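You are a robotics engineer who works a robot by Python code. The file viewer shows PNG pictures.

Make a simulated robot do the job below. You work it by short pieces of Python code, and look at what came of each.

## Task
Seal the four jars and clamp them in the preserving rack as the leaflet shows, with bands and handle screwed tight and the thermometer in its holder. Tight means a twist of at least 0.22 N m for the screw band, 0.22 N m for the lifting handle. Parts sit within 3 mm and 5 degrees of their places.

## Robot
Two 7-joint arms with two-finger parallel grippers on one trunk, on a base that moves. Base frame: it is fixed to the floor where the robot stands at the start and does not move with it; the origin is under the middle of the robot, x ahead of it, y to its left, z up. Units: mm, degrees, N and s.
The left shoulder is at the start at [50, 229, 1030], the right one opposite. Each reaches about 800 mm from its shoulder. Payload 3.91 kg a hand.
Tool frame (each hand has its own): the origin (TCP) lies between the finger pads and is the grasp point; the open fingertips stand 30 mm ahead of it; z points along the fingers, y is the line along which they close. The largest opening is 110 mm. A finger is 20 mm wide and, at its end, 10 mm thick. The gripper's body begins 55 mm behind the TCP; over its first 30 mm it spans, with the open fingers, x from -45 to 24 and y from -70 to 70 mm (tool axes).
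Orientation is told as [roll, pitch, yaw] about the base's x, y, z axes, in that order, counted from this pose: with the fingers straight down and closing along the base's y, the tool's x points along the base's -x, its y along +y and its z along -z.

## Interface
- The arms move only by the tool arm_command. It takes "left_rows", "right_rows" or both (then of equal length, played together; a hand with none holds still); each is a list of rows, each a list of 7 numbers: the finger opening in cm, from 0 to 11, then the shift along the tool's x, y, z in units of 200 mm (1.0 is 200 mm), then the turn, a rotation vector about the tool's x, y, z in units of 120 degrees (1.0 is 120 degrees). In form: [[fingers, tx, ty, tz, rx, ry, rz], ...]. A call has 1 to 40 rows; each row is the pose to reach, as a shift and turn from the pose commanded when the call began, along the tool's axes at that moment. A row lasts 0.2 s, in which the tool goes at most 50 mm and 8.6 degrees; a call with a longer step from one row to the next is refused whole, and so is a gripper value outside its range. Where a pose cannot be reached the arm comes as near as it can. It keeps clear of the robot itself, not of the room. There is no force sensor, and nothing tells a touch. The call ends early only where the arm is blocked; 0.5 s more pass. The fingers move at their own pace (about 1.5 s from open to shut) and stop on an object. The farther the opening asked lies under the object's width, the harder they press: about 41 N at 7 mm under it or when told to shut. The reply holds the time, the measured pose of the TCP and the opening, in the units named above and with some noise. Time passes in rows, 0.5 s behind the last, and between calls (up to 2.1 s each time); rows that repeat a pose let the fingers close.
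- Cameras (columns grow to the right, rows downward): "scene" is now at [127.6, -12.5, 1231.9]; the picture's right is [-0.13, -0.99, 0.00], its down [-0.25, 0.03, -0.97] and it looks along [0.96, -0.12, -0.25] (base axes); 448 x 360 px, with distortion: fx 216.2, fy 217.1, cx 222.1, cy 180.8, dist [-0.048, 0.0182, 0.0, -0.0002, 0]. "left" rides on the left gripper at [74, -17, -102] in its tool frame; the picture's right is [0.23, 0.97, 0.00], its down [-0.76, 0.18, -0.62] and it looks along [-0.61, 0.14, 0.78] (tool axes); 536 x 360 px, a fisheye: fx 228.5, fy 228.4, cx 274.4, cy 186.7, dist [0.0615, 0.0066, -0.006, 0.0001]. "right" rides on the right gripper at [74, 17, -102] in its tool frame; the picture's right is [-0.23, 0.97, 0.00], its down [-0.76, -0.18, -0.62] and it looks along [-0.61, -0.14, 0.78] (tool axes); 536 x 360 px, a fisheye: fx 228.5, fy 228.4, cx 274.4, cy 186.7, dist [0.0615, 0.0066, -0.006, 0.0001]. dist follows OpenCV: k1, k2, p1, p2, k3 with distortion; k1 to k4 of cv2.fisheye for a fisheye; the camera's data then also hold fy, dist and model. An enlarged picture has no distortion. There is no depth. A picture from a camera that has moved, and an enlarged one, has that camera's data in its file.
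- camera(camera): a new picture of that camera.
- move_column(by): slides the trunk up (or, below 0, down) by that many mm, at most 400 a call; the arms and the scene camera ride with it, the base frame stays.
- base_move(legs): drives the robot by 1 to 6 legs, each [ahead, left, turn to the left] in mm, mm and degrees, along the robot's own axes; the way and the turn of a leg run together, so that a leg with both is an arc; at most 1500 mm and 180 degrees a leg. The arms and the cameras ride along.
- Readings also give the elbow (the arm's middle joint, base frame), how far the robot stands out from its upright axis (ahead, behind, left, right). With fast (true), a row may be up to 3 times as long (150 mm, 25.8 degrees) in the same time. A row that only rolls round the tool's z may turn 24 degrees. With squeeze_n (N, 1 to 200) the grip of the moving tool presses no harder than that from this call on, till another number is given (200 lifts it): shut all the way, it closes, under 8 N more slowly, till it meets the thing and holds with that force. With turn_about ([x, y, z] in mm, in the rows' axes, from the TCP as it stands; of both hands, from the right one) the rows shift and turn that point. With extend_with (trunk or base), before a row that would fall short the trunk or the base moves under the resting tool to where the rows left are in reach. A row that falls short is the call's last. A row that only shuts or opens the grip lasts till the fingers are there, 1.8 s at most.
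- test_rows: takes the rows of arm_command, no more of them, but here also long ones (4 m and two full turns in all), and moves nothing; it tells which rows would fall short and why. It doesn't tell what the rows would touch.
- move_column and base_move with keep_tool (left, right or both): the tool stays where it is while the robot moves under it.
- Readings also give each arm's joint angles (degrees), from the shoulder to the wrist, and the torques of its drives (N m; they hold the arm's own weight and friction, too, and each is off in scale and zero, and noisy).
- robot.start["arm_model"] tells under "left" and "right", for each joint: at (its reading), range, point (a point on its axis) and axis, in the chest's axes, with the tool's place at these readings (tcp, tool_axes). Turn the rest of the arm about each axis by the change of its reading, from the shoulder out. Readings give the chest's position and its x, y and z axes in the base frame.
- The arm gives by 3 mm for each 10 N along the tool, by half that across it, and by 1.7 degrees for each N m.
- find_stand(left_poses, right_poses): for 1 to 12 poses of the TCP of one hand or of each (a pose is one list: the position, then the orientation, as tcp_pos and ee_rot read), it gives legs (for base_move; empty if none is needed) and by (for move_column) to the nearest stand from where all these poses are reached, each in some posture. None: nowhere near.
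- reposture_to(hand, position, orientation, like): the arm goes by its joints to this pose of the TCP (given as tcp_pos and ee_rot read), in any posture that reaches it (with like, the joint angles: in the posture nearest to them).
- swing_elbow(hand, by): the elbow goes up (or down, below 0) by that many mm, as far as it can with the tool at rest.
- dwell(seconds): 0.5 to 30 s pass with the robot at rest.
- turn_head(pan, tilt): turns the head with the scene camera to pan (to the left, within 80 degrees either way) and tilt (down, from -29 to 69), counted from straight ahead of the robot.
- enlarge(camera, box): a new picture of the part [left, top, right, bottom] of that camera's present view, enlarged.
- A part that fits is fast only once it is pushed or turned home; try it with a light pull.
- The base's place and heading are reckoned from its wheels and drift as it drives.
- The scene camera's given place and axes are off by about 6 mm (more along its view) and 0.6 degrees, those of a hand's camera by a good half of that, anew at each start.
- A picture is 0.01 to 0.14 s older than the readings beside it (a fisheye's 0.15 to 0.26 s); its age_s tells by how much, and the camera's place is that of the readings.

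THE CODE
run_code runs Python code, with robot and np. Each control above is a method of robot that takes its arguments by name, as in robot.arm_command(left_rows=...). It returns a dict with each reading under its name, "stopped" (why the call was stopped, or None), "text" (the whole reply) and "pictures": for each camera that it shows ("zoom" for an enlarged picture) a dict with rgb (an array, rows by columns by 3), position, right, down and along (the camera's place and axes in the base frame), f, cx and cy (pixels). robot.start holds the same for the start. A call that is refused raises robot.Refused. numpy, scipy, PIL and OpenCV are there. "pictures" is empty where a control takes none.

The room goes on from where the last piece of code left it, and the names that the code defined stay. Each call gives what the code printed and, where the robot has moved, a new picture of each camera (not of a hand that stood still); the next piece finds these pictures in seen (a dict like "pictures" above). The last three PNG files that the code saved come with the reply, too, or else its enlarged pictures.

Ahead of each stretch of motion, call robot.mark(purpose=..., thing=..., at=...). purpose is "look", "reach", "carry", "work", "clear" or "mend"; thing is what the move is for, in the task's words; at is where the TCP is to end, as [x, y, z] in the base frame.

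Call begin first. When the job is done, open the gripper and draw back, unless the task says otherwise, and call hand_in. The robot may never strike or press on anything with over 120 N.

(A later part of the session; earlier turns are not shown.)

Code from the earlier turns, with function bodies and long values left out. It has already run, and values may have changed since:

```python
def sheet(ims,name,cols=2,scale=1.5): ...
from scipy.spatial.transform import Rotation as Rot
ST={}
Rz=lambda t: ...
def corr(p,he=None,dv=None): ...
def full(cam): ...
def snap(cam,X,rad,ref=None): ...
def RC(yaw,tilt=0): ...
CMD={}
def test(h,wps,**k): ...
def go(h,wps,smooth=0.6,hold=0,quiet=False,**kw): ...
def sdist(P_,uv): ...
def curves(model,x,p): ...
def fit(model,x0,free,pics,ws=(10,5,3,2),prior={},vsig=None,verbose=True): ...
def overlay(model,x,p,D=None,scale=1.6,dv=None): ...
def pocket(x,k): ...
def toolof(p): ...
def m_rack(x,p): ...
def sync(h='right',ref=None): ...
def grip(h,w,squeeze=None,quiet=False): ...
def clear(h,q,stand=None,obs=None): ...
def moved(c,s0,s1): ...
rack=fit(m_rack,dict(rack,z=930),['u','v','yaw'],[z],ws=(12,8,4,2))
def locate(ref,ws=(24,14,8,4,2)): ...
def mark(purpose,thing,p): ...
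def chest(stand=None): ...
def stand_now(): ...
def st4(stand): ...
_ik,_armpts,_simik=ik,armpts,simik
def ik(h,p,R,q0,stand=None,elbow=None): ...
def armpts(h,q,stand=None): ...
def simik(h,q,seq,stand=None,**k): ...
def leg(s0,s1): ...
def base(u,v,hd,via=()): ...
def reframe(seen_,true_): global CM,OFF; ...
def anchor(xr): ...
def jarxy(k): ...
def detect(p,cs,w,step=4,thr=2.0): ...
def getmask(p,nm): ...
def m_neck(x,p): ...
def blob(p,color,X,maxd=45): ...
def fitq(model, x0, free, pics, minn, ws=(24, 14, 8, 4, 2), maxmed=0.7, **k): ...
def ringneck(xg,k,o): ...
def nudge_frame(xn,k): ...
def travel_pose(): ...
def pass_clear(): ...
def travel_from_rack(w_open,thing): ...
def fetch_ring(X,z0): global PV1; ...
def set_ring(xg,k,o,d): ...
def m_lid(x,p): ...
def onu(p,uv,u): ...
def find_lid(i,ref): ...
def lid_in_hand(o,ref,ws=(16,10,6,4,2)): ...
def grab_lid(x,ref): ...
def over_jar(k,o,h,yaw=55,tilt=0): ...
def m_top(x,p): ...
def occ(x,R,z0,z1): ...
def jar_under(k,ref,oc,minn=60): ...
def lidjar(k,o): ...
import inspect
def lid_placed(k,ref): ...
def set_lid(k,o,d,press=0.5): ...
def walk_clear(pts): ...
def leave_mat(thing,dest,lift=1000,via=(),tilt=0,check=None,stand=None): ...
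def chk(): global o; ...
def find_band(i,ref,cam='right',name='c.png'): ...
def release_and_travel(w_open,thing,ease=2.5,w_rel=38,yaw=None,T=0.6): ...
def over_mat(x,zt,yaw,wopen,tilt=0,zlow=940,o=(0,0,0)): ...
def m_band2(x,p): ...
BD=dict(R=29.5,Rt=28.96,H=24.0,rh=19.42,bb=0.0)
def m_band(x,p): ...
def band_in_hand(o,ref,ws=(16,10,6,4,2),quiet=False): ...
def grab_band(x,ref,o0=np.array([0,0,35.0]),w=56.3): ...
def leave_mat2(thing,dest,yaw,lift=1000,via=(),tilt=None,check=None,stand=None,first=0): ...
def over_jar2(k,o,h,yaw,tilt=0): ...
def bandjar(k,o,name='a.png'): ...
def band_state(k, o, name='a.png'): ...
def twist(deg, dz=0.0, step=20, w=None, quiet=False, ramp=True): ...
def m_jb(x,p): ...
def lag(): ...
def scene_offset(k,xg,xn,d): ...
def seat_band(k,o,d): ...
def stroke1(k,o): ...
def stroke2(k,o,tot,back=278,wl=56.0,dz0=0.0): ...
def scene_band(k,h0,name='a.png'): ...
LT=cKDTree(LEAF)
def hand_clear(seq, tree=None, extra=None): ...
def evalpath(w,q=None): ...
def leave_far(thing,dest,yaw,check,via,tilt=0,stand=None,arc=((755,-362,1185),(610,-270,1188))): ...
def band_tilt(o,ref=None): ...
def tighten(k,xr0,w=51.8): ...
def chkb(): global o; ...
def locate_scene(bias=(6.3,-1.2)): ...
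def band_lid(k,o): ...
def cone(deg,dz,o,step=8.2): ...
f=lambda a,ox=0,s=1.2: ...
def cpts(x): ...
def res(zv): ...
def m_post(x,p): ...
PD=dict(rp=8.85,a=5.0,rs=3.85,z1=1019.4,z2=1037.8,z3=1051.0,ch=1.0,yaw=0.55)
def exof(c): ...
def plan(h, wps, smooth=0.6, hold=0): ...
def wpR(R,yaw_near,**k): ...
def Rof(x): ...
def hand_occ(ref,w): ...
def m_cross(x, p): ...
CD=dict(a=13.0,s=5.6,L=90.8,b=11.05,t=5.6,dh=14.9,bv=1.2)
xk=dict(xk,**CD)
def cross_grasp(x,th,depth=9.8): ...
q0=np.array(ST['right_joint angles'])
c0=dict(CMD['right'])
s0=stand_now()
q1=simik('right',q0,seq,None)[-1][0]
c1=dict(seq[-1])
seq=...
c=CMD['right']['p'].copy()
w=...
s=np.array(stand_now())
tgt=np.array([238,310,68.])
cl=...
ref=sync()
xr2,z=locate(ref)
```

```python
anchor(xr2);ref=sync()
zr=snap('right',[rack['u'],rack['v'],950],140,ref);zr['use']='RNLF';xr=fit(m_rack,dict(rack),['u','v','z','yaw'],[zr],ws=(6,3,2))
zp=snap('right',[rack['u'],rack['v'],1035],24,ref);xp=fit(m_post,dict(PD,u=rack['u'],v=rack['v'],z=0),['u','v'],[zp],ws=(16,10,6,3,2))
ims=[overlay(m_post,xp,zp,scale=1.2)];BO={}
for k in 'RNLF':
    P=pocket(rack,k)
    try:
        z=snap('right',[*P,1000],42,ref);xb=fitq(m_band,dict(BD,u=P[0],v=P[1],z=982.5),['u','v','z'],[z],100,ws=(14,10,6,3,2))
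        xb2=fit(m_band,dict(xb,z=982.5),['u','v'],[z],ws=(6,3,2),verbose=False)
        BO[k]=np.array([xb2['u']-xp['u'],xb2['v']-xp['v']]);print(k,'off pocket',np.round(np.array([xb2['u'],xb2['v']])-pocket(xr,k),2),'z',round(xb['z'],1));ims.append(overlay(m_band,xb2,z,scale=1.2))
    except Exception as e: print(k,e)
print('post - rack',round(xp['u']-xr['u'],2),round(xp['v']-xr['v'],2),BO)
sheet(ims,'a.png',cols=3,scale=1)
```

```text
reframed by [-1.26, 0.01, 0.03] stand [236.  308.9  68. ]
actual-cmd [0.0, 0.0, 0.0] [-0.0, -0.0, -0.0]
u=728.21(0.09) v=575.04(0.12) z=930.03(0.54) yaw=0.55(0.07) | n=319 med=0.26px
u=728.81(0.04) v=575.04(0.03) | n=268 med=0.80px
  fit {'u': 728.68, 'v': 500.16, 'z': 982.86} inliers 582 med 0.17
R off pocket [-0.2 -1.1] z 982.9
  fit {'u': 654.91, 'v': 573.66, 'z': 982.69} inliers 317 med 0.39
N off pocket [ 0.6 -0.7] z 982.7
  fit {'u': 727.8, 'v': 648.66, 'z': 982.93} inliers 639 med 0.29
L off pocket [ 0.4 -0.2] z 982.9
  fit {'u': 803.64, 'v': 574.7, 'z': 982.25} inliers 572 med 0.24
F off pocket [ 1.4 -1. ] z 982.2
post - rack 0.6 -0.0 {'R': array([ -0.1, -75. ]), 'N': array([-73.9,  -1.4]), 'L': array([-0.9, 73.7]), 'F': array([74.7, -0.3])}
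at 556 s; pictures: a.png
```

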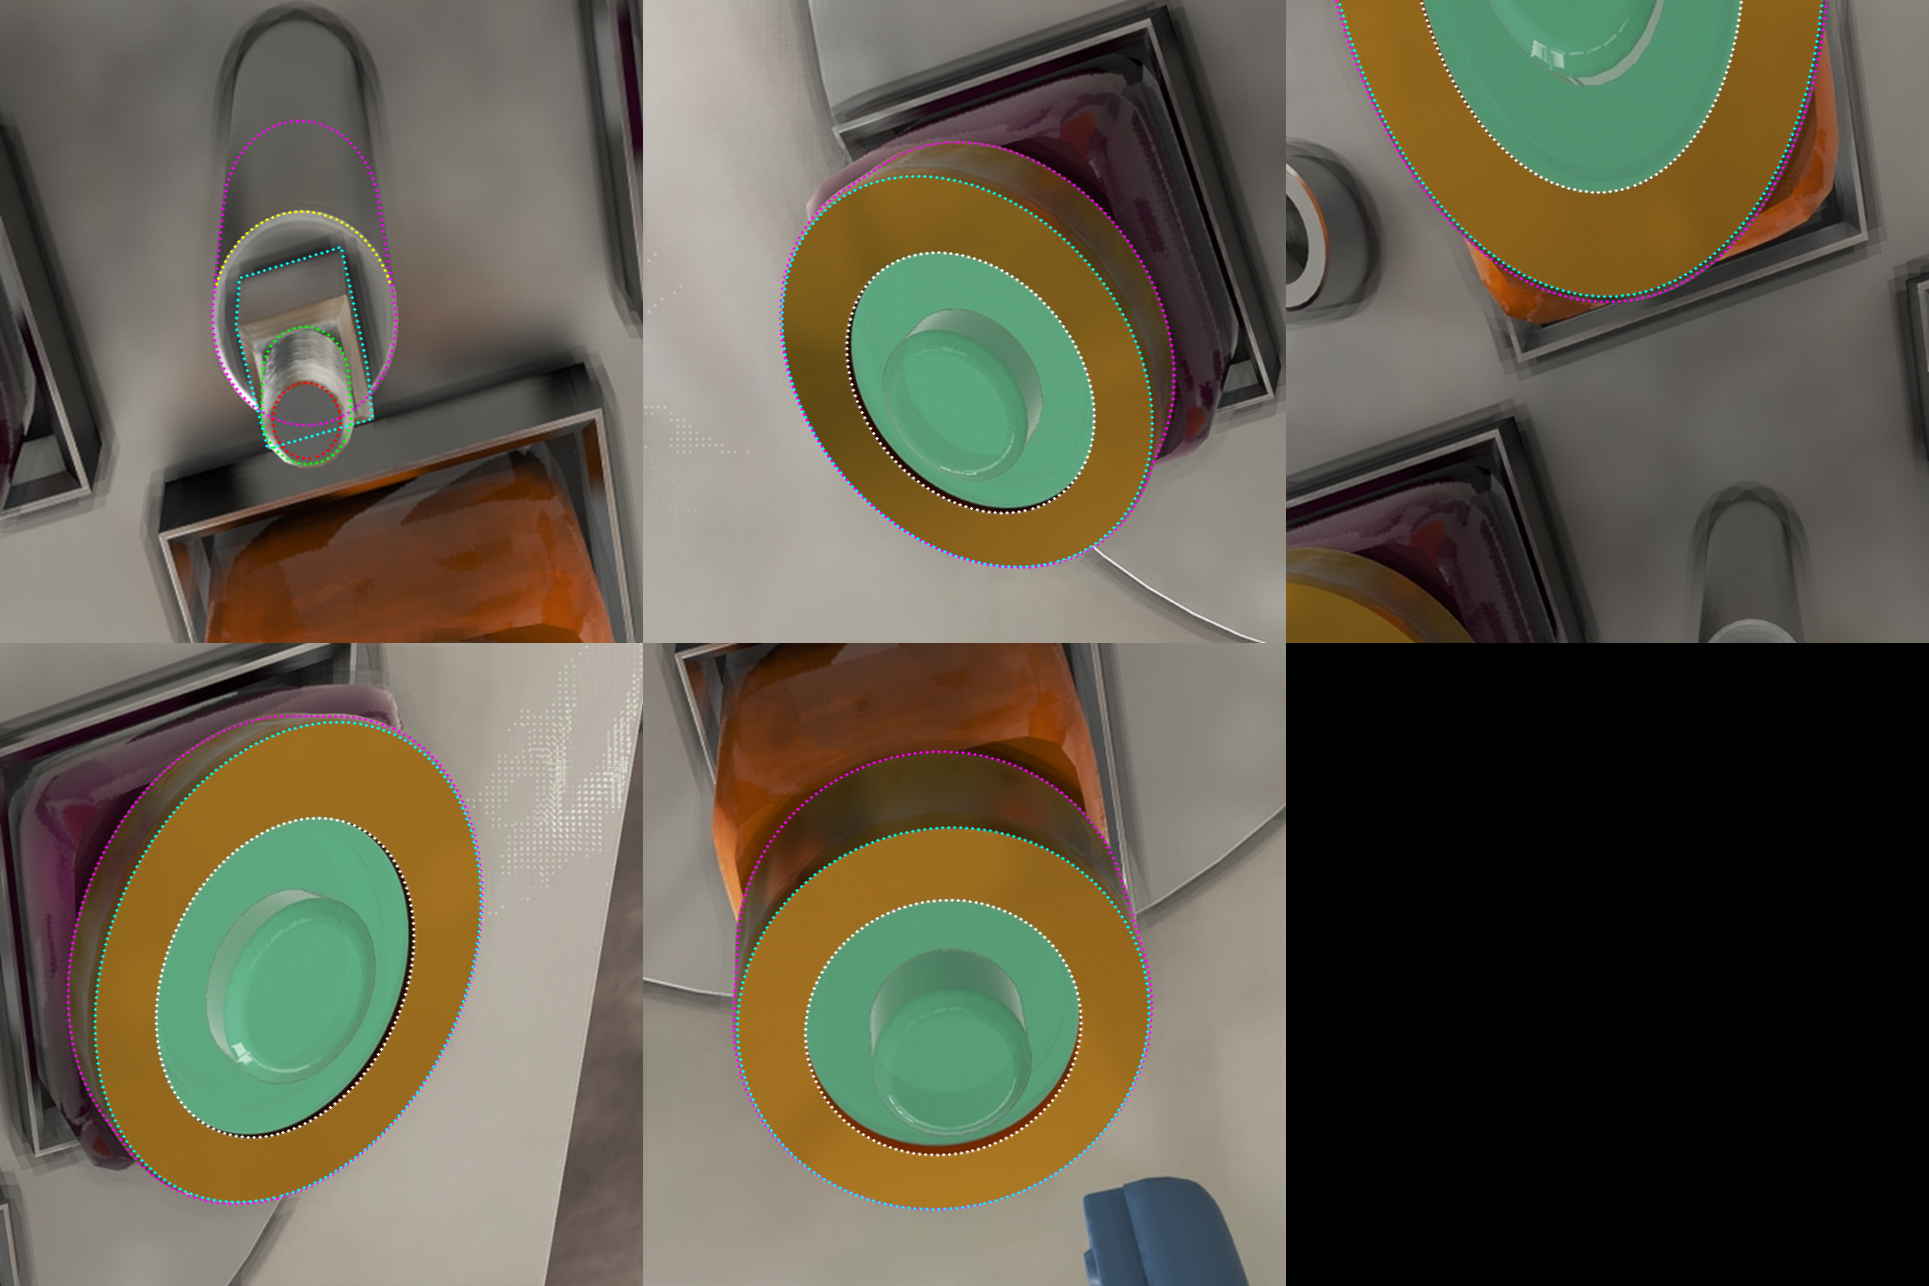

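```python
TH=14
Gc,Rg=cross_grasp(xk,TH);nrm=Rof(xk)[:,2]
w=[dict(p=[930,340,1105],yaw=0,tilt=15),wpR(Rg,0,p=Gc+nrm*62,v=180),dict(p=Gc+nrm*34,v=90)]
e=evalpath(w+[dict(p=Gc)]);txt=test('right',w+[dict(p=Gc)])[1];print(e,txt);assert 'every row' in txt and e['arm'][0]>35
go('right',w,hold=1);print(clear('right',ST['right_joint angles']))
def cross_fit(x,ref,w,free=['u','v','z','yaw','rx','ry'],ws=(24,14,8,4,2),name='a.png'):
    H=np.array([x['u'],x['v'],x['z']]);z1=snap('right',H-[0,0,12],105,ref);z2=snap('right',H-[0,0,3],30,ref)
    z1['occs']=z2['occs']=hand_occ(ref,w)
    x=fitq(m_cross,x,['u','v','z'],[z1],80,ws=ws,maxmed=3)
    x=fit(m_cross,x,free,[z1],ws=(8,5,3,2),verbose=False)
    x=fit(m_cross,x,free,[z1,z2],ws=(5,3,2))
    sheet([overlay(m_cross,x,z,scale=1.7) for z in(z1,z2)],name,scale=1);cross_fit.z=(z1,z2);return x
ref=sync();xk2=cross_fit(xk,ref,40)
```

```text
{'rows': 19, 'arm': [47, 169], 'hand': 155, 'err': 0.0, 'j4': 108, 'j7': 15} every row is in reach
t=560.4 right tcp [1075.   227.   988.8] err [0.9 0.4 3. ] rot err [0.24, 0.09, 0.29] w 39.9 elbow [ 749.2  134.1 1284.2] chest z 1284.6
  q [  71.8   97.1 -104.6   53.8  110.7  -46.5   19.9] tau [1.56, 4.69, 3.88, -3.34, 0.13, 0.39, 0.14] 
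[58, 172]
actual-cmd [1.07, 0.07, 3.7] [0.15, 0.09, 0.03]
  fit {'u': 1083.31, 'v': 228.68, 'z': 933.7} inliers 404 med 0.26
u=1083.41(0.09) v=228.63(0.02) z=933.61(0.12) yaw=0.97(0.04) rx=4.53(0.07) ry=-4.44(0.09) | n=1017 med=0.21px
at 560 s; pictures: scene, right, a.png
```

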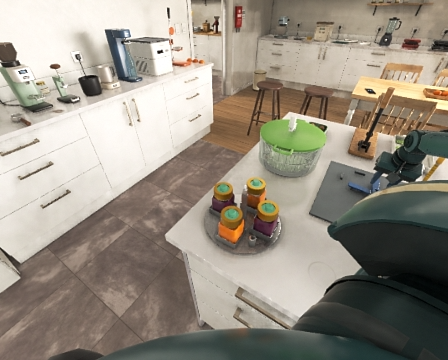

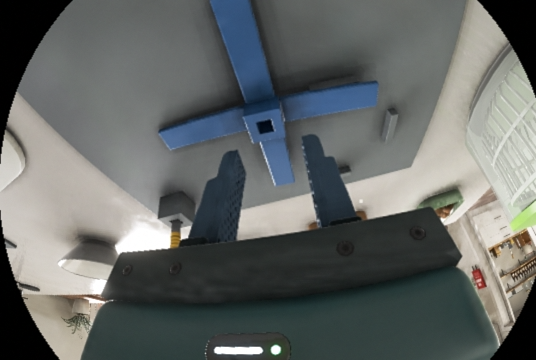

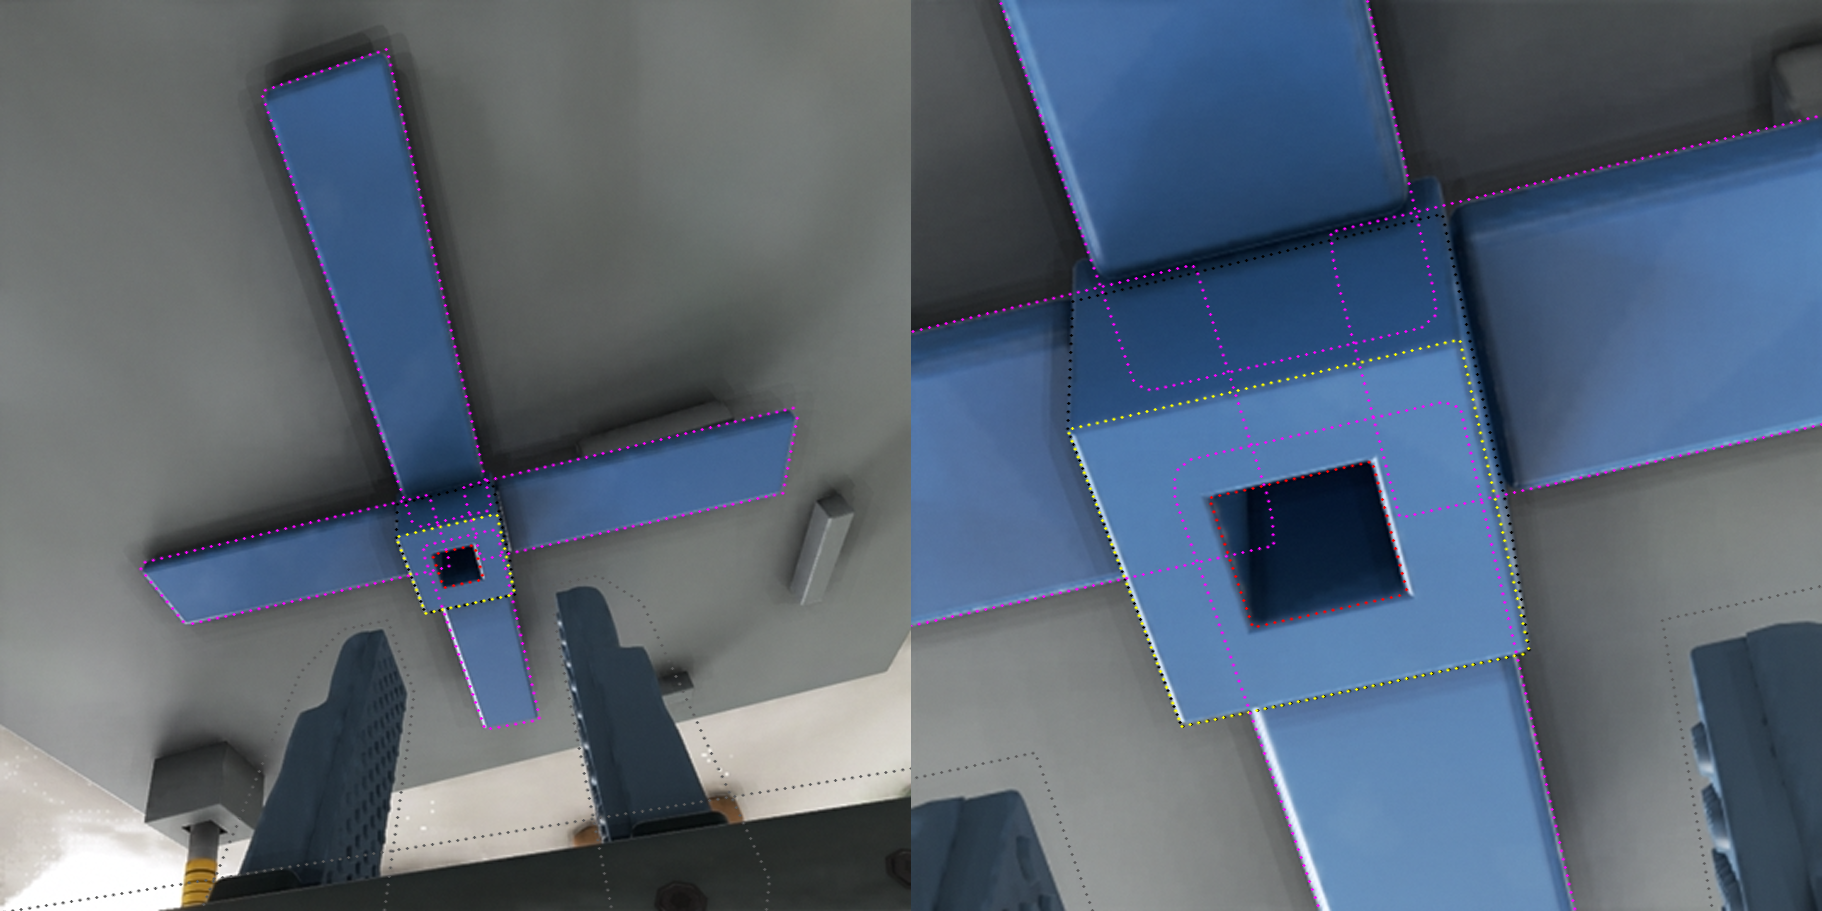

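```python
xk=xk2;Gc,Rg=cross_grasp(xk,TH);nrm=Rof(xk)[:,2]
go('right',[wpR(Rg,0,p=Gc+nrm*20,v=45),dict(p=Gc+nrm*1.3,v=40)],smooth=0.3,hold=1)
ref=sync();xk=cross_fit(xk,ref,40,ws=(12,8,4,2))
G2,R2=cross_grasp(xk,TH);p,R=toolof(ref);print('to go (cross axes)',np.round(Rof(xk).T@(G2-p),2),'rot',np.round(Rot.from_matrix(R2@R.T).as_rotvec(degrees=True),2),clear('right',ST['right_joint angles']))
```

```text
t=562.1 right tcp [1075.9  226.3  953.8] err [ 0.4 -0.6 -0.7] rot err [-0.09, -0.33, -0.16] w 39.9 elbow [ 755.1  156.2 1276.2] chest z 1284.6
  q [  68.6   92.6 -111.2   49.6  120.2  -40.5   16.6] tau [2.07, 6.69, 3.81, -3.58, 0.0, 0.29, 0.17] 
actual-cmd [1.43, -0.02, -0.05] [-0.24, -0.26, -0.22]
  fit {'u': 1084.68, 'v': 229.3, 'z': 934.68} inliers 338 med 0.2
u=1085.02(0.10) v=229.39(0.02) z=934.54(0.10) yaw=0.73(0.04) rx=4.20(0.07) ry=-3.12(0.11) | n=801 med=0.29px
to go (cross axes) [ 0.7  1.  -0.2] rot [-0.1  1.6  0. ] [49, 183]
at 562 s; pictures: scene, right, a.png
```

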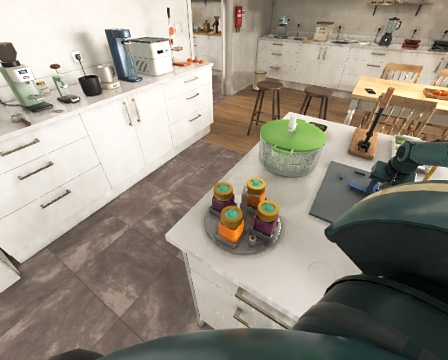

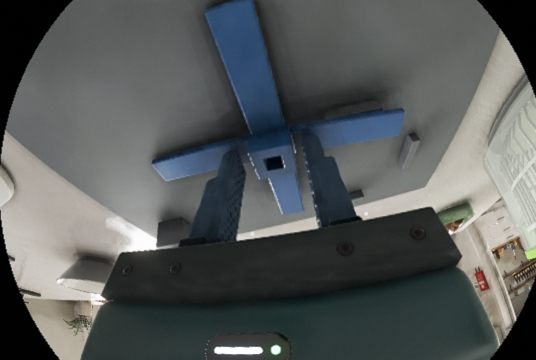

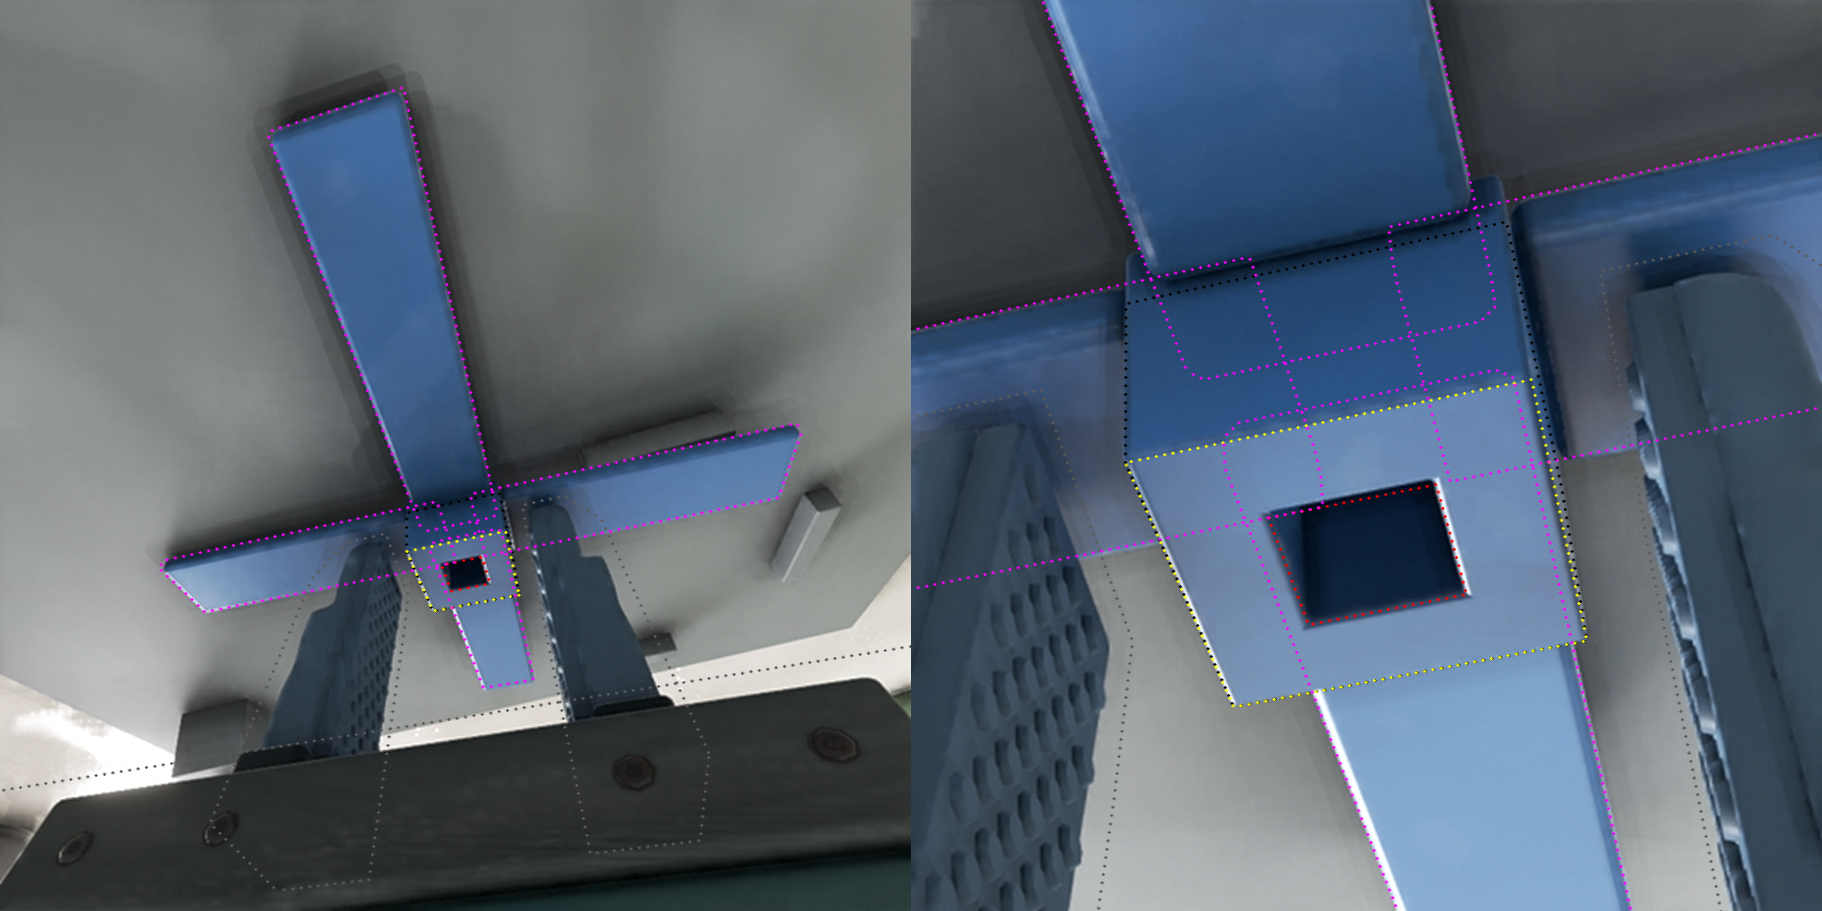

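```python
grip('right',19.5);assert 23<ST['right_width']<27
mark('carry','cross clamp',[rack['u']-6,rack['v'],1058])
ref=full('right');p,R=toolof(ref);oH=R.T@(np.array([xk['u'],xk['v'],xk['z']])-p);Rrel=R.T@Rof(xk)
go('right',[dict(p=CMD['right']['p']+[0,0,30],v=55,keep=True)],smooth=0.3,hold=1)
def cross_in_hand(oH,Rrel,ref,free=['u','v','z','yaw','rx','ry'],name='a.png',ws=(14,8,4,2)):
    p,R=toolof(ref);H=p+R@oH;Rc=R@Rrel;n=Rc[:,2];ax=np.cross([0,0,1],n);rv=np.degrees(np.arcsin(np.linalg.norm(ax)))*ax/max(np.linalg.norm(ax),1e-9)
    Rt=Rot.from_rotvec(rv,degrees=True).as_matrix().T@Rc
    x=dict(CD,u=H[0],v=H[1],z=H[2],rx=rv[0],ry=rv[1],yaw=float(np.degrees(np.arctan2(Rt[1,0],Rt[0,0]))))
    x=cross_fit(x,ref,26,free=free,ws=ws,name=name);o2=R.T@(np.array([x['u'],x['v'],x['z']])-p);R2=R.T@Rof(x)
    print('hub in tool',np.round(o2,2).tolist(),'turn in grip',np.round(Rot.from_matrix(R2@Rrel.T).as_rotvec(degrees=True),2).tolist());return x,o2,R2
ref=sync();xk,oH,Rrel=cross_in_hand(oH,Rrel,ref)
x3=fit(m_cross,xk,['u','v','z','yaw','rx','ry','L','b','t','dh','s'],list(cross_fit.z),ws=(4,3,2))
```

```text
t=563.2 right tcp [1075.9  226.1  954. ] err [-1.  -0.8 -0.4] rot err [0.15, -0.07, 0.07] w 25.2 elbow [ 755.1  156.2 1276.2] chest z 1284.6
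  q [  68.6   92.6 -111.2   49.6  120.1  -40.5   16.6] tau [1.78, 5.91, 3.56, -4.32, 0.05, 0.42, 0.17] 
t=564.8 right tcp [1075.5  225.8  984.3] err [-1.4 -1.  -0.1] rot err [0.15, -0.07, 0.07] w 25.2 elbow [ 744.8  134.1 1285.3] chest z 1284.6
  q [  70.5   96.4 -104.7   53.4  111.1  -45.6   20.5] tau [2.36, 6.09, 4.5, -3.53, 0.03, 0.36, 0.17] 
actual-cmd [-0.29, 0.16, 0.18] [0.06, 0.0, 0.06]
  fit {'u': 1084.93, 'v': 228.52, 'z': 964.52} inliers 308 med 0.16
u=1084.97(0.11) v=228.40(0.04) z=964.46(0.11) yaw=0.73(0.05) rx=4.33(0.09) ry=-3.25(0.14) | n=621 med=0.19px
hub in tool [-1.42, -0.24, 21.79] turn in grip [-0.06, -0.15, 0.09]
u=1088.33(0.90) v=227.92(0.10) z=961.54(0.76) yaw=0.97(0.09) rx=4.60(0.12) ry=-4.38(0.38) L=93.74(0.80) b=11.31(0.13) t=5.78(0.27) dh=15.50(0.34) s=5.95(0.07) | n=694 med=0.21px
at 565 s; pictures: scene, right, a.png
```

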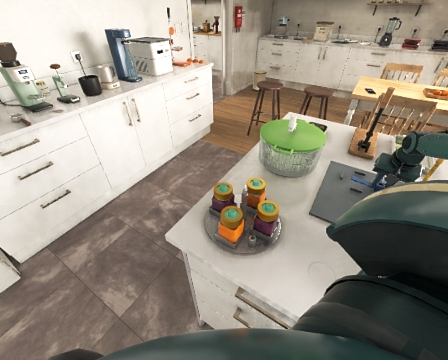

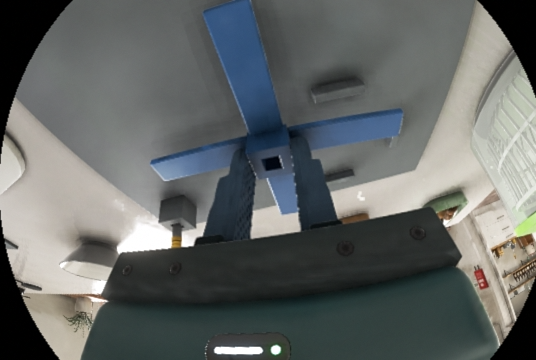

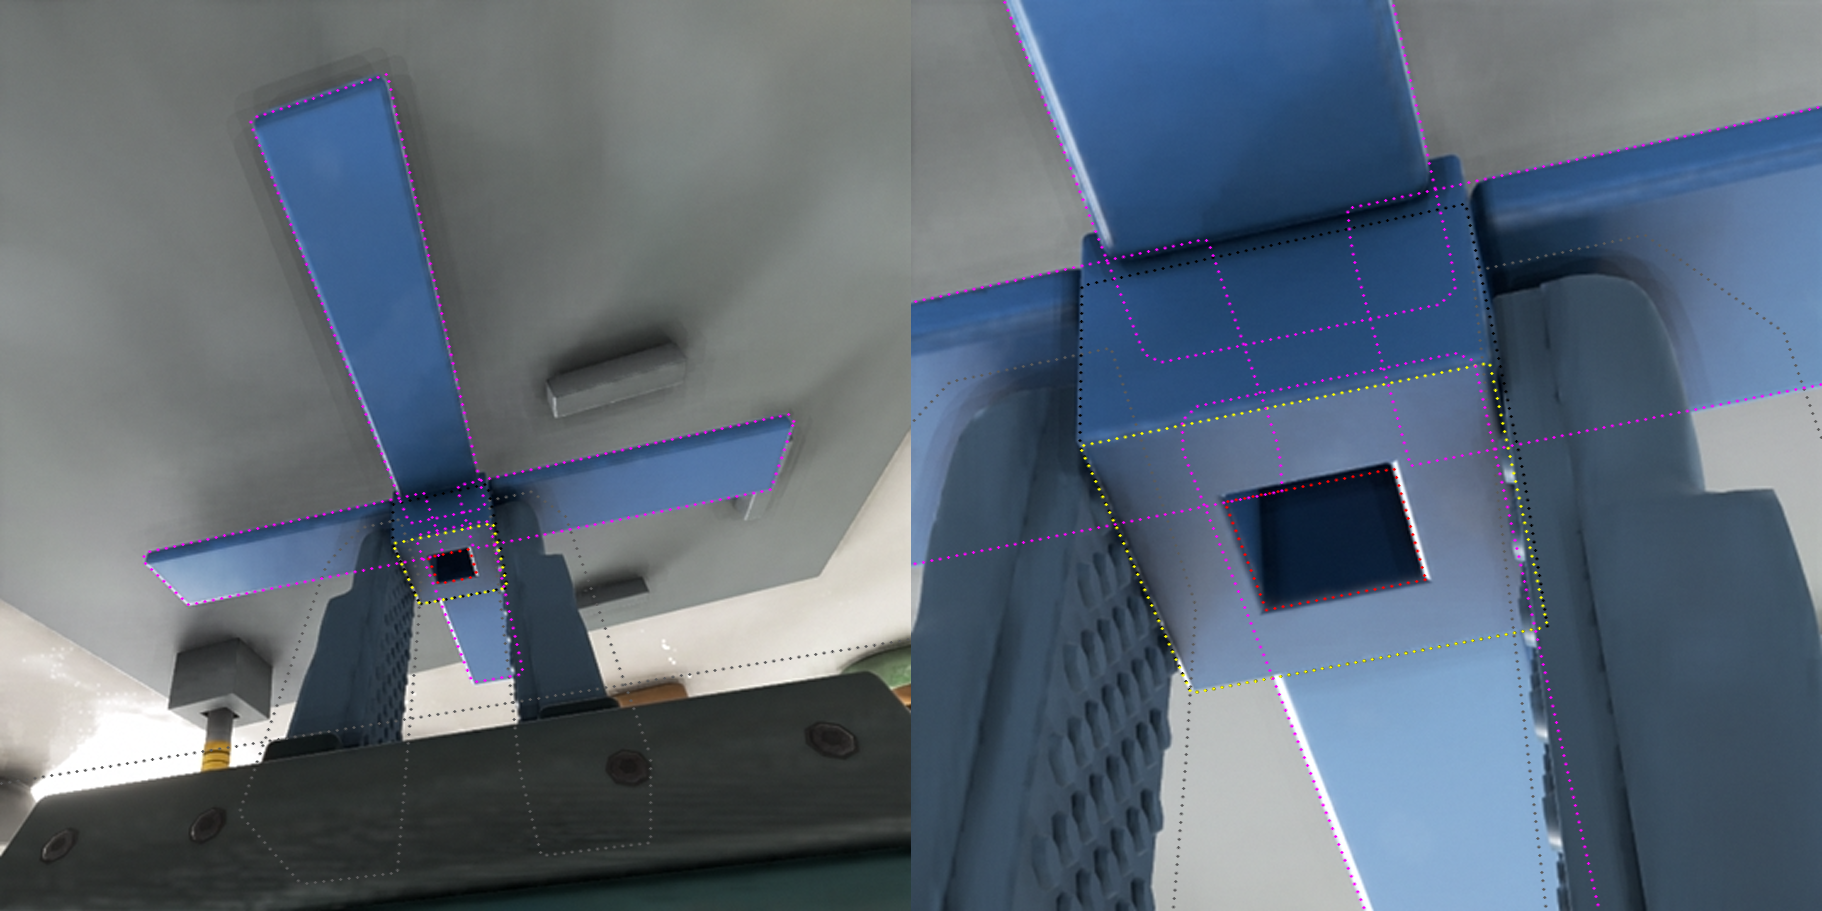

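```python
x3=fit(m_cross,dict(xk,L=90.6),['u','v','z','yaw','rx','ry','a','b','t','dh','s'],list(cross_fit.z),ws=(4,3,2),prior={'t':(5.7,.3)})
CD={k:x3[k] for k in CD};p,R=toolof(ref);oH=R.T@(np.array([x3['u'],x3['v'],x3['z']])-p);Rrel=R.T@Rof(x3);print(CD,oH,Rot.from_matrix(RC(0,TH)@Rrel).as_rotvec(degrees=True))
HB=CD['dh']+CD['t']
Rp=Rz(rack['yaw'])@Rrel.T
def over_post(zb): return np.array([rack['u']+.3,rack['v'],zb+HB])-Rp@oH
c=CMD['right']['p'];Tp=over_post(PD['z3']+12)
w=[dict(p=c+[-15,5,50],v=120,keep=True),wpR(Rp,0,p=[900,395,1125]),dict(p=Tp+[0,0,32],keep=True),dict(p=Tp,v=60,keep=True)]
e=evalpath(w+[dict(p=over_post(1016))]);txt=test('right',w+[dict(p=over_post(1016))])[1];print(e,txt)
# clearance of the cross's arms from the salad spinner
seq=plan('right',w);tips=np.array([[90,0,-20],[0,90,-20],[-90,0,-20],[0,-90,-20]])
X=np.vstack([s['p']+s['R']@oH+tips@(s['R']@Rrel).T for s in seq]);dd=np.hypot(X[:,0]-1109,X[:,1]-570)-130
print('spinner',np.min(np.hypot(np.maximum(dd,0),np.maximum(X[:,2]-1075,0))),'leaflet',LT.query(X)[0].min())
assert 'every row' in txt and e['arm'][0]>35
go('right',w,hold=1)
ref=sync();xk,oH2,Rrel2=cross_in_hand(oH,Rrel,ref)
```

```text
u=1084.51(0.12) v=228.24(0.04) z=964.69(0.11) yaw=0.98(0.08) rx=4.62(0.11) ry=-4.46(0.32) a=12.54(0.09) b=10.93(0.04) t=5.67(0.20) dh=14.94(0.18) s=5.75(0.04) | n=691 med=0.22px
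{'a': 12.54286390488657, 's': 5.753230846146322, 'L': 90.6, 'b': 10.931690717027717, 't': 5.67428662826917, 'dh': 14.938376148654699, 'bv': 1.2} [-1.1 -0.4 21.4] [0.3 0.2 0.1]
{'rows': 22, 'arm': [58, 168], 'hand': 166, 'err': 0.0, 'j4': 114, 'j7': 22} every row is in reach
spinner 73.48065291466182 leaflet 202.76741225603686
t=569.4 right tcp [ 720.   573.6 1103.2] err [-2.2 -1.8 -0.9] rot err [-0.0, -0.05, 0.15] w 25.2 elbow [ 776.3  292.1 1257.4] chest z 1285.1
  q [  76.5   66.7  -73.5  113.6   73.5 -101.5  111.4] tau [8.86, 1.68, 6.19, -0.46, -0.24, -0.04, 0.16] 
actual-cmd [-1.61, -0.23, -0.3] [0.09, -0.06, 0.21]
  fit {'u': 726.76, 'v': 574.69, 'z': 1083.05} inliers 301 med 0.19
u=726.69(0.10) v=574.83(0.04) z=1083.22(0.10) yaw=0.86(0.05) rx=0.12(0.10) ry=-0.46(0.12) | n=691 med=0.32px
hub in tool [-0.83, -0.36, 21.46] turn in grip [-0.05, -0.41, -0.09]
at 569 s; pictures: scene, right, a.png
```

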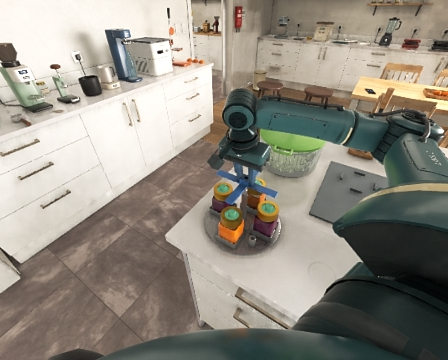

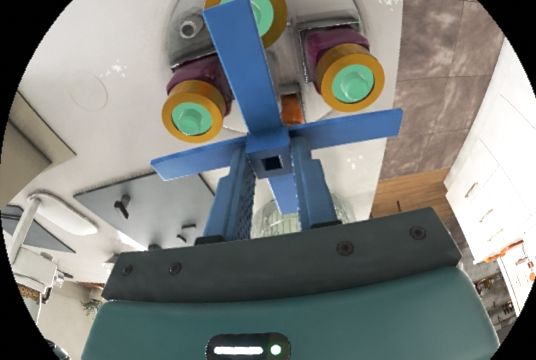

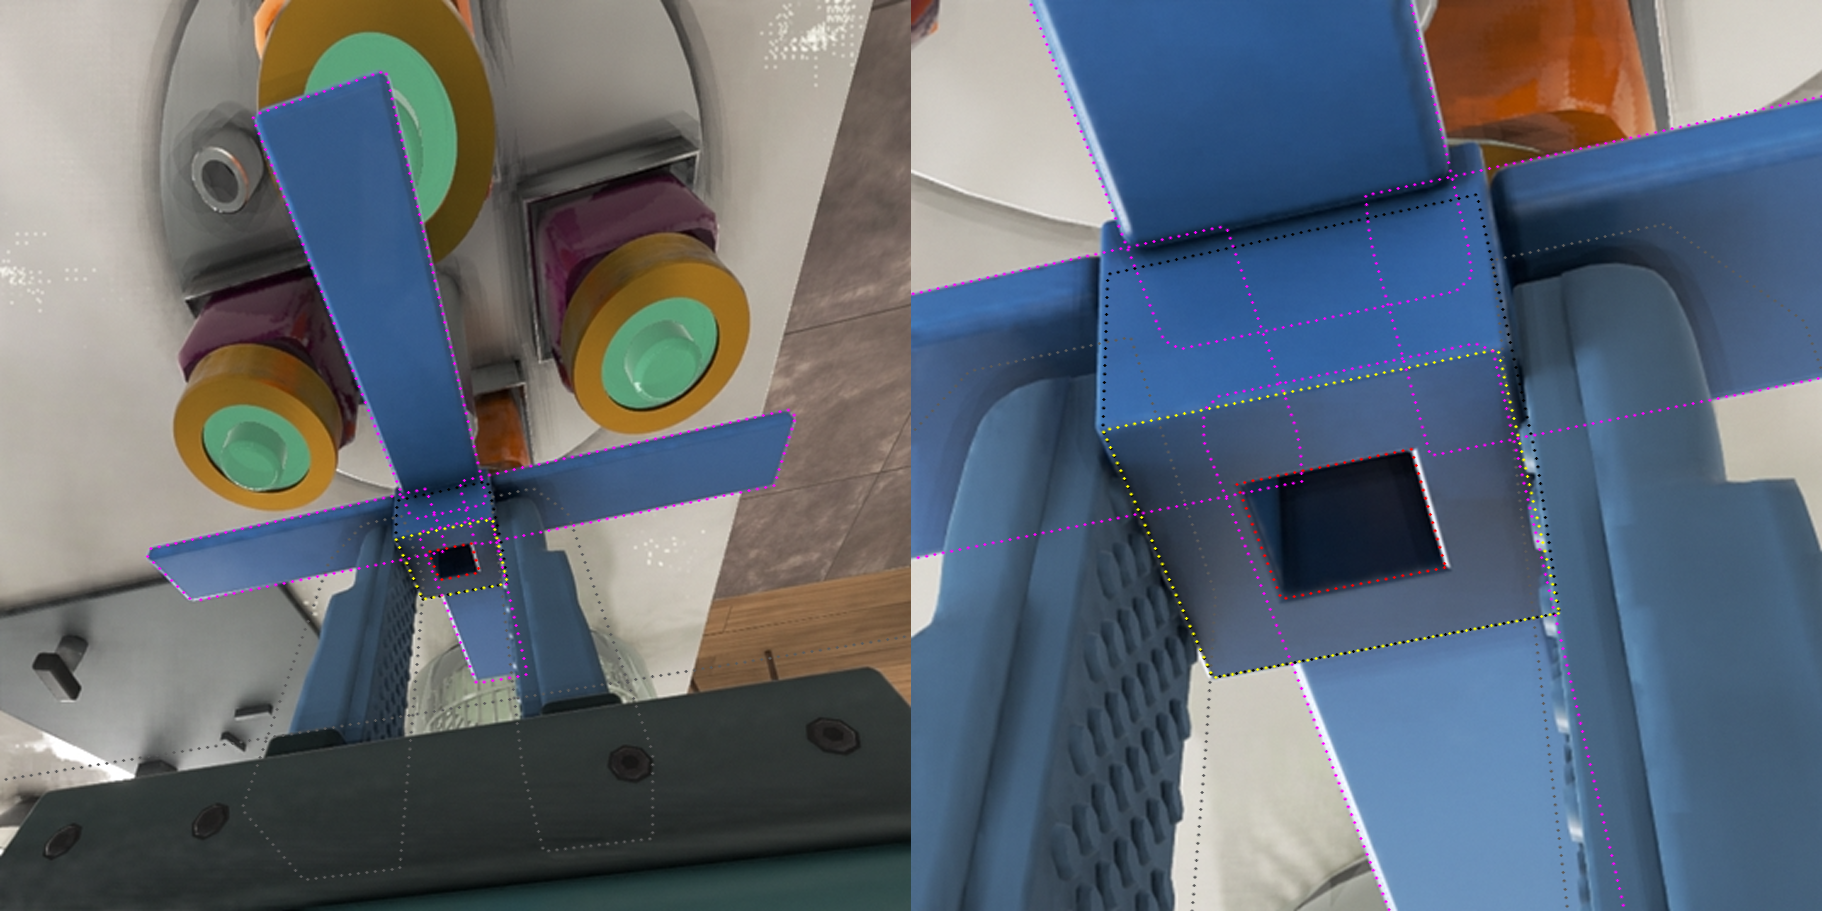

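```python
def m_bands(x,p):
    fs=[]
    for k in p['which']:
        c=np.array([x['u'],x['v']])+(Rz(x['dyaw'])@[*BO[k],0])[:2]
        fs+=[dict(f_,mask=('blue',)) for f_ in m_band(dict(BD,u=c[0],v=c[1],z=982.6+x['z']),p)]
    return fs
def post_from_bands(ref,ks='RLN'):
    zs=[]
    for k in ks:
        z=snap('right',[rack['u']+BO[k][0],rack['v']+BO[k][1],1000],42,ref);z['which']=k;zs.append(z)
    x=fitq(m_bands,dict(u=rack['u']+.6,v=rack['v'],z=0,dyaw=0),['u','v','z','dyaw'],zs,250,ws=(20,12,6,3,2));return x,zs
def scene_pair(xk,xp,name='b.png'):
    rs=full('scene');s=snap('scene',[xp['u']+6,xp['v']+1,(xk['z']+1025)/2],42,rs);s2=snap('scene',[xk['u']+6,xk['v']+1,xk['z']-15],100,rs)
    s['occs']=s2['occs']=[o_+[6,1,0] for o_ in hand_occ(full('right'),26)]
    xs=fitq(m_cross,dict(xk,u=xk['u']+5.7,v=xk['v']+1.4),['u','v'],[s2],60,ws=(14,10,6,3,2),maxmed=1.5)
    s['occs']=s2['occs']=[o_+[xs['u']-xk['u'],xs['v']-xk['v'],0] for o_ in hand_occ(full('right'),26)]
    xs=fit(m_cross,xs,['u','v'],[s2,s],ws=(4,3,2),verbose=False)
    def m_p(x,p):
        fs=m_post(x,p);n0=len(fs);oc=[dict(X=f_['X'],hull=True,kind='none',col=(0,0,0)) for f_ in m_cross(xs,dict(p,occs=[])) if f_.get('hull')]
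        return [dict(f_,not_in=f_.get('not_in',[])+list(range(n0,n0+len(oc)))) for f_ in fs]+oc
    xq=fitq(m_p,dict(PD,u=xp['u']+xs['u']-xk['u'],v=xp['v']+xs['v']-xk['v'],z=xp['z']),['u','v'],[s],25,ws=(14,10,6,3,2),maxmed=1.5)
    e=np.array([xk['u'],xk['v']])-rs['position'][:2];e/=np.linalg.norm(e);n=np.array([-e[1],e[0]]);ds=np.array([xs['u']-xq['u'],xs['v']-xq['v']]);dh=np.array([xk['u']-xp['u'],xk['v']-xp['v']])
    print('scene offset',np.round(ds,2).tolist(),'hand',np.round(dh,2).tolist(),'across',round(ds@n,2),round(dh@n,2),'along',round(ds@e,2),round(dh@e,2))
    sheet([overlay(m_p,xq,s,scale=2),overlay(m_cross,xs,s2,scale=2)],name,scale=1);return ds,dh
xp,zs=post_from_bands(ref);sheet([overlay(m_bands,xp,z,scale=1.1) for z in zs],'a.png',cols=3,scale=1)
print('hub bottom over stud top',round(xk['z']-HB-xp['z']-PD['z3'],2),'yaw cross - rack',round(xk['yaw']-rack['yaw']-xp['dyaw'],2))
ds,dh=scene_pair(xk,xp)
```

```text
fit {'u': 728.37, 'v': 576.89, 'z': -0.02, 'dyaw': 0.06} inliers 1362 med 0.28
hub bottom over stud top 11.63 yaw cross - rack 0.25
  fit {'u': 730.26, 'v': 576.52} inliers 169 med 0.39
  fit {'u': 733.91, 'v': 576.16} inliers 91 med 0.34
scene offset [-3.82, -0.04] hand [-1.67, -2.06] across 1.59 -1.15 along -3.47 -2.39
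at 569 s; pictures: a.png, b.png
```

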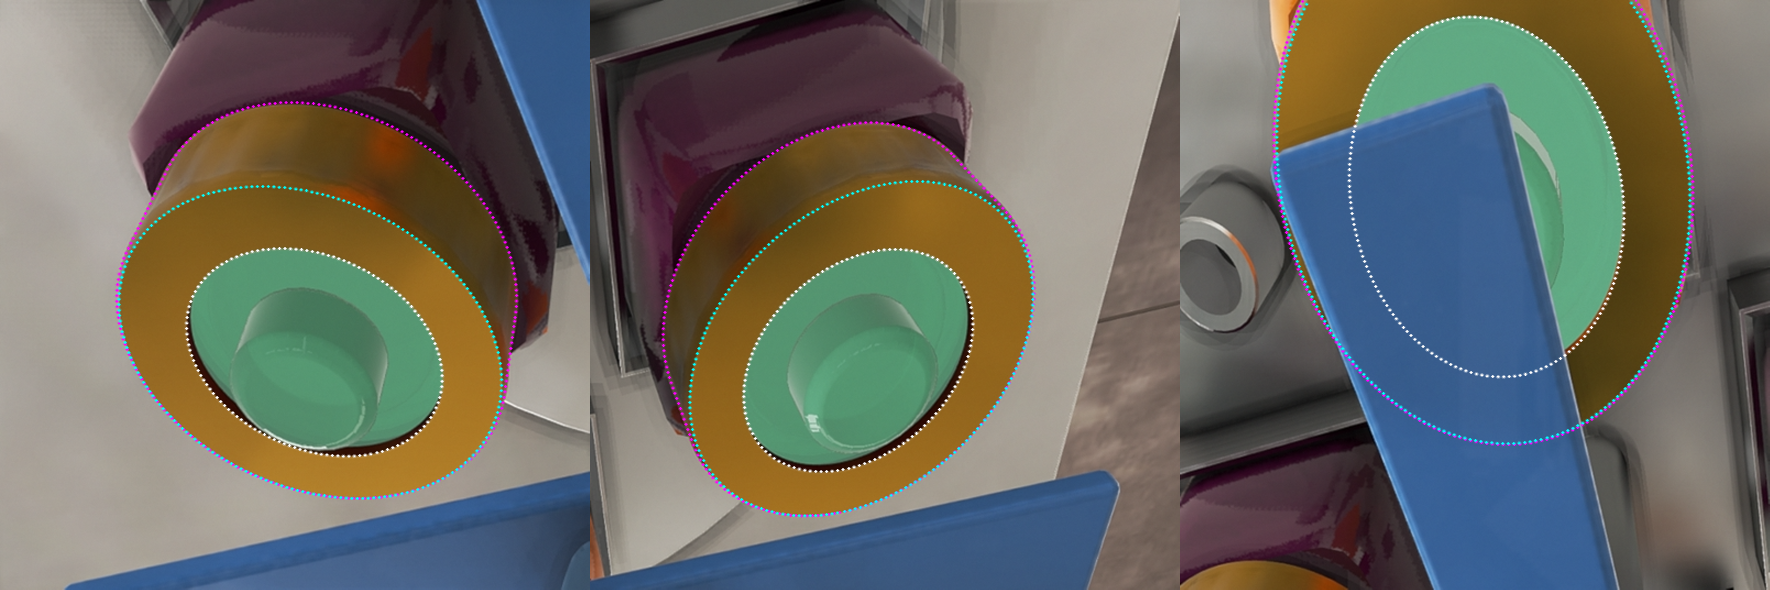

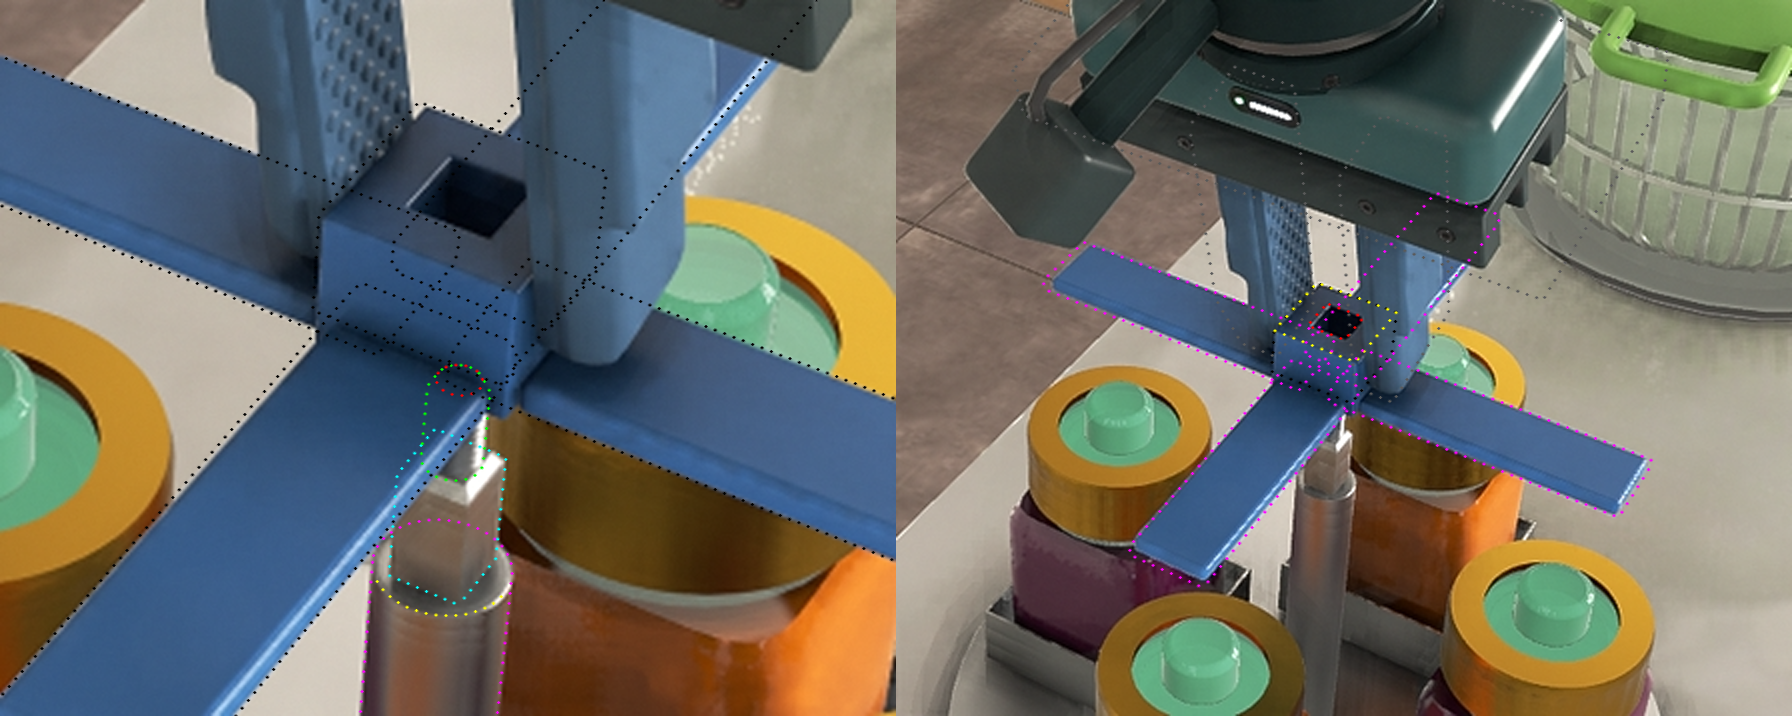

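```python
def tie_scene(xp,ks='RLN'):
    rs=full('scene');zs=[]
    for k in ks:
        z=snap('scene',[xp['u']+6+BO[k][0],xp['v']+1+BO[k][1],1000],42,rs);z['which']=k;zs.append(z)
    x=fitq(m_bands,dict(xp,u=xp['u']+5.5,v=xp['v']),['u','v','z','dyaw'],zs,200,ws=(20,12,6,3,2))
    D=np.array([x['u']-xp['u'],x['v']-xp['v'],x['z']-xp['z']]);print('scene shift',D.round(2),'dyaw',round(x['dyaw']-xp['dyaw'],2));return D,rs
D,rs=tie_scene(xp)
def ssnap(X,rad):
    s=snap('scene',np.asarray(X)+D,rad,rs);s['position']=s['position']-D;return s
H=np.array([xk['u'],xk['v'],xk['z']]);s1=ssnap(H-[0,0,15],100);s2=ssnap(H-[0,0,22],40);s1['occs']=s2['occs']=hand_occ(ref,26)
z1,z2=cross_fit.z
best=None
for du in (-2,0,2):
    for dv in (-2,0,2):
        x=fit(m_cross,dict(xk,u=xk['u']+du,v=xk['v']+dv),['u','v','z'],[s1],ws=(6,4,3,2),verbose=False)
        r=np.concatenate([np.abs(sdist(P_,f_['uv'])) for f_,P_ in zip(curves(m_cross,x,corr(s1)),fit.D[0]) if len(P_)]);n_=(r<0.6).sum()
        if best is None or n_>best[0]: best=(n_,x)
print(best[0],{k:round(best[1][k],2) for k in 'uvz'},H.round(2))
xj_=fit(m_cross,dict(xk),['u','v','z','yaw','rx','ry','a','b','t','dh','s','L'],[z1,z2,s1,s2],ws=(10,6,4,3,2))
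sheet([overlay(m_cross,xj_,s1,scale=2),overlay(m_cross,xj_,s2,scale=2),overlay(m_cross,xj_,z1,scale=1.5),overlay(m_cross,xj_,z2,scale=1.5)],'b.png',scale=1)
```

```text
fit {'u': 736.44, 'v': 577.25, 'z': -3.13, 'dyaw': -0.14} inliers 1016 med 0.5
scene shift [ 8.1  0.4 -3.1] dyaw -0.2
168 {'u': 731.94, 'v': 580.48, 'z': 1077.27} [ 726.7  574.8 1083.2]
u=729.38(0.24) v=575.21(0.04) z=1080.81(0.23) yaw=-0.28(0.06) rx=-0.72(0.08) ry=4.08(0.21) a=14.09(0.10) b=10.63(0.04) t=7.10(0.14) dh=14.03(0.11) s=6.55(0.06) L=92.49(0.23) | n=1036 med=0.30px
at 569 s; pictures: b.png
```

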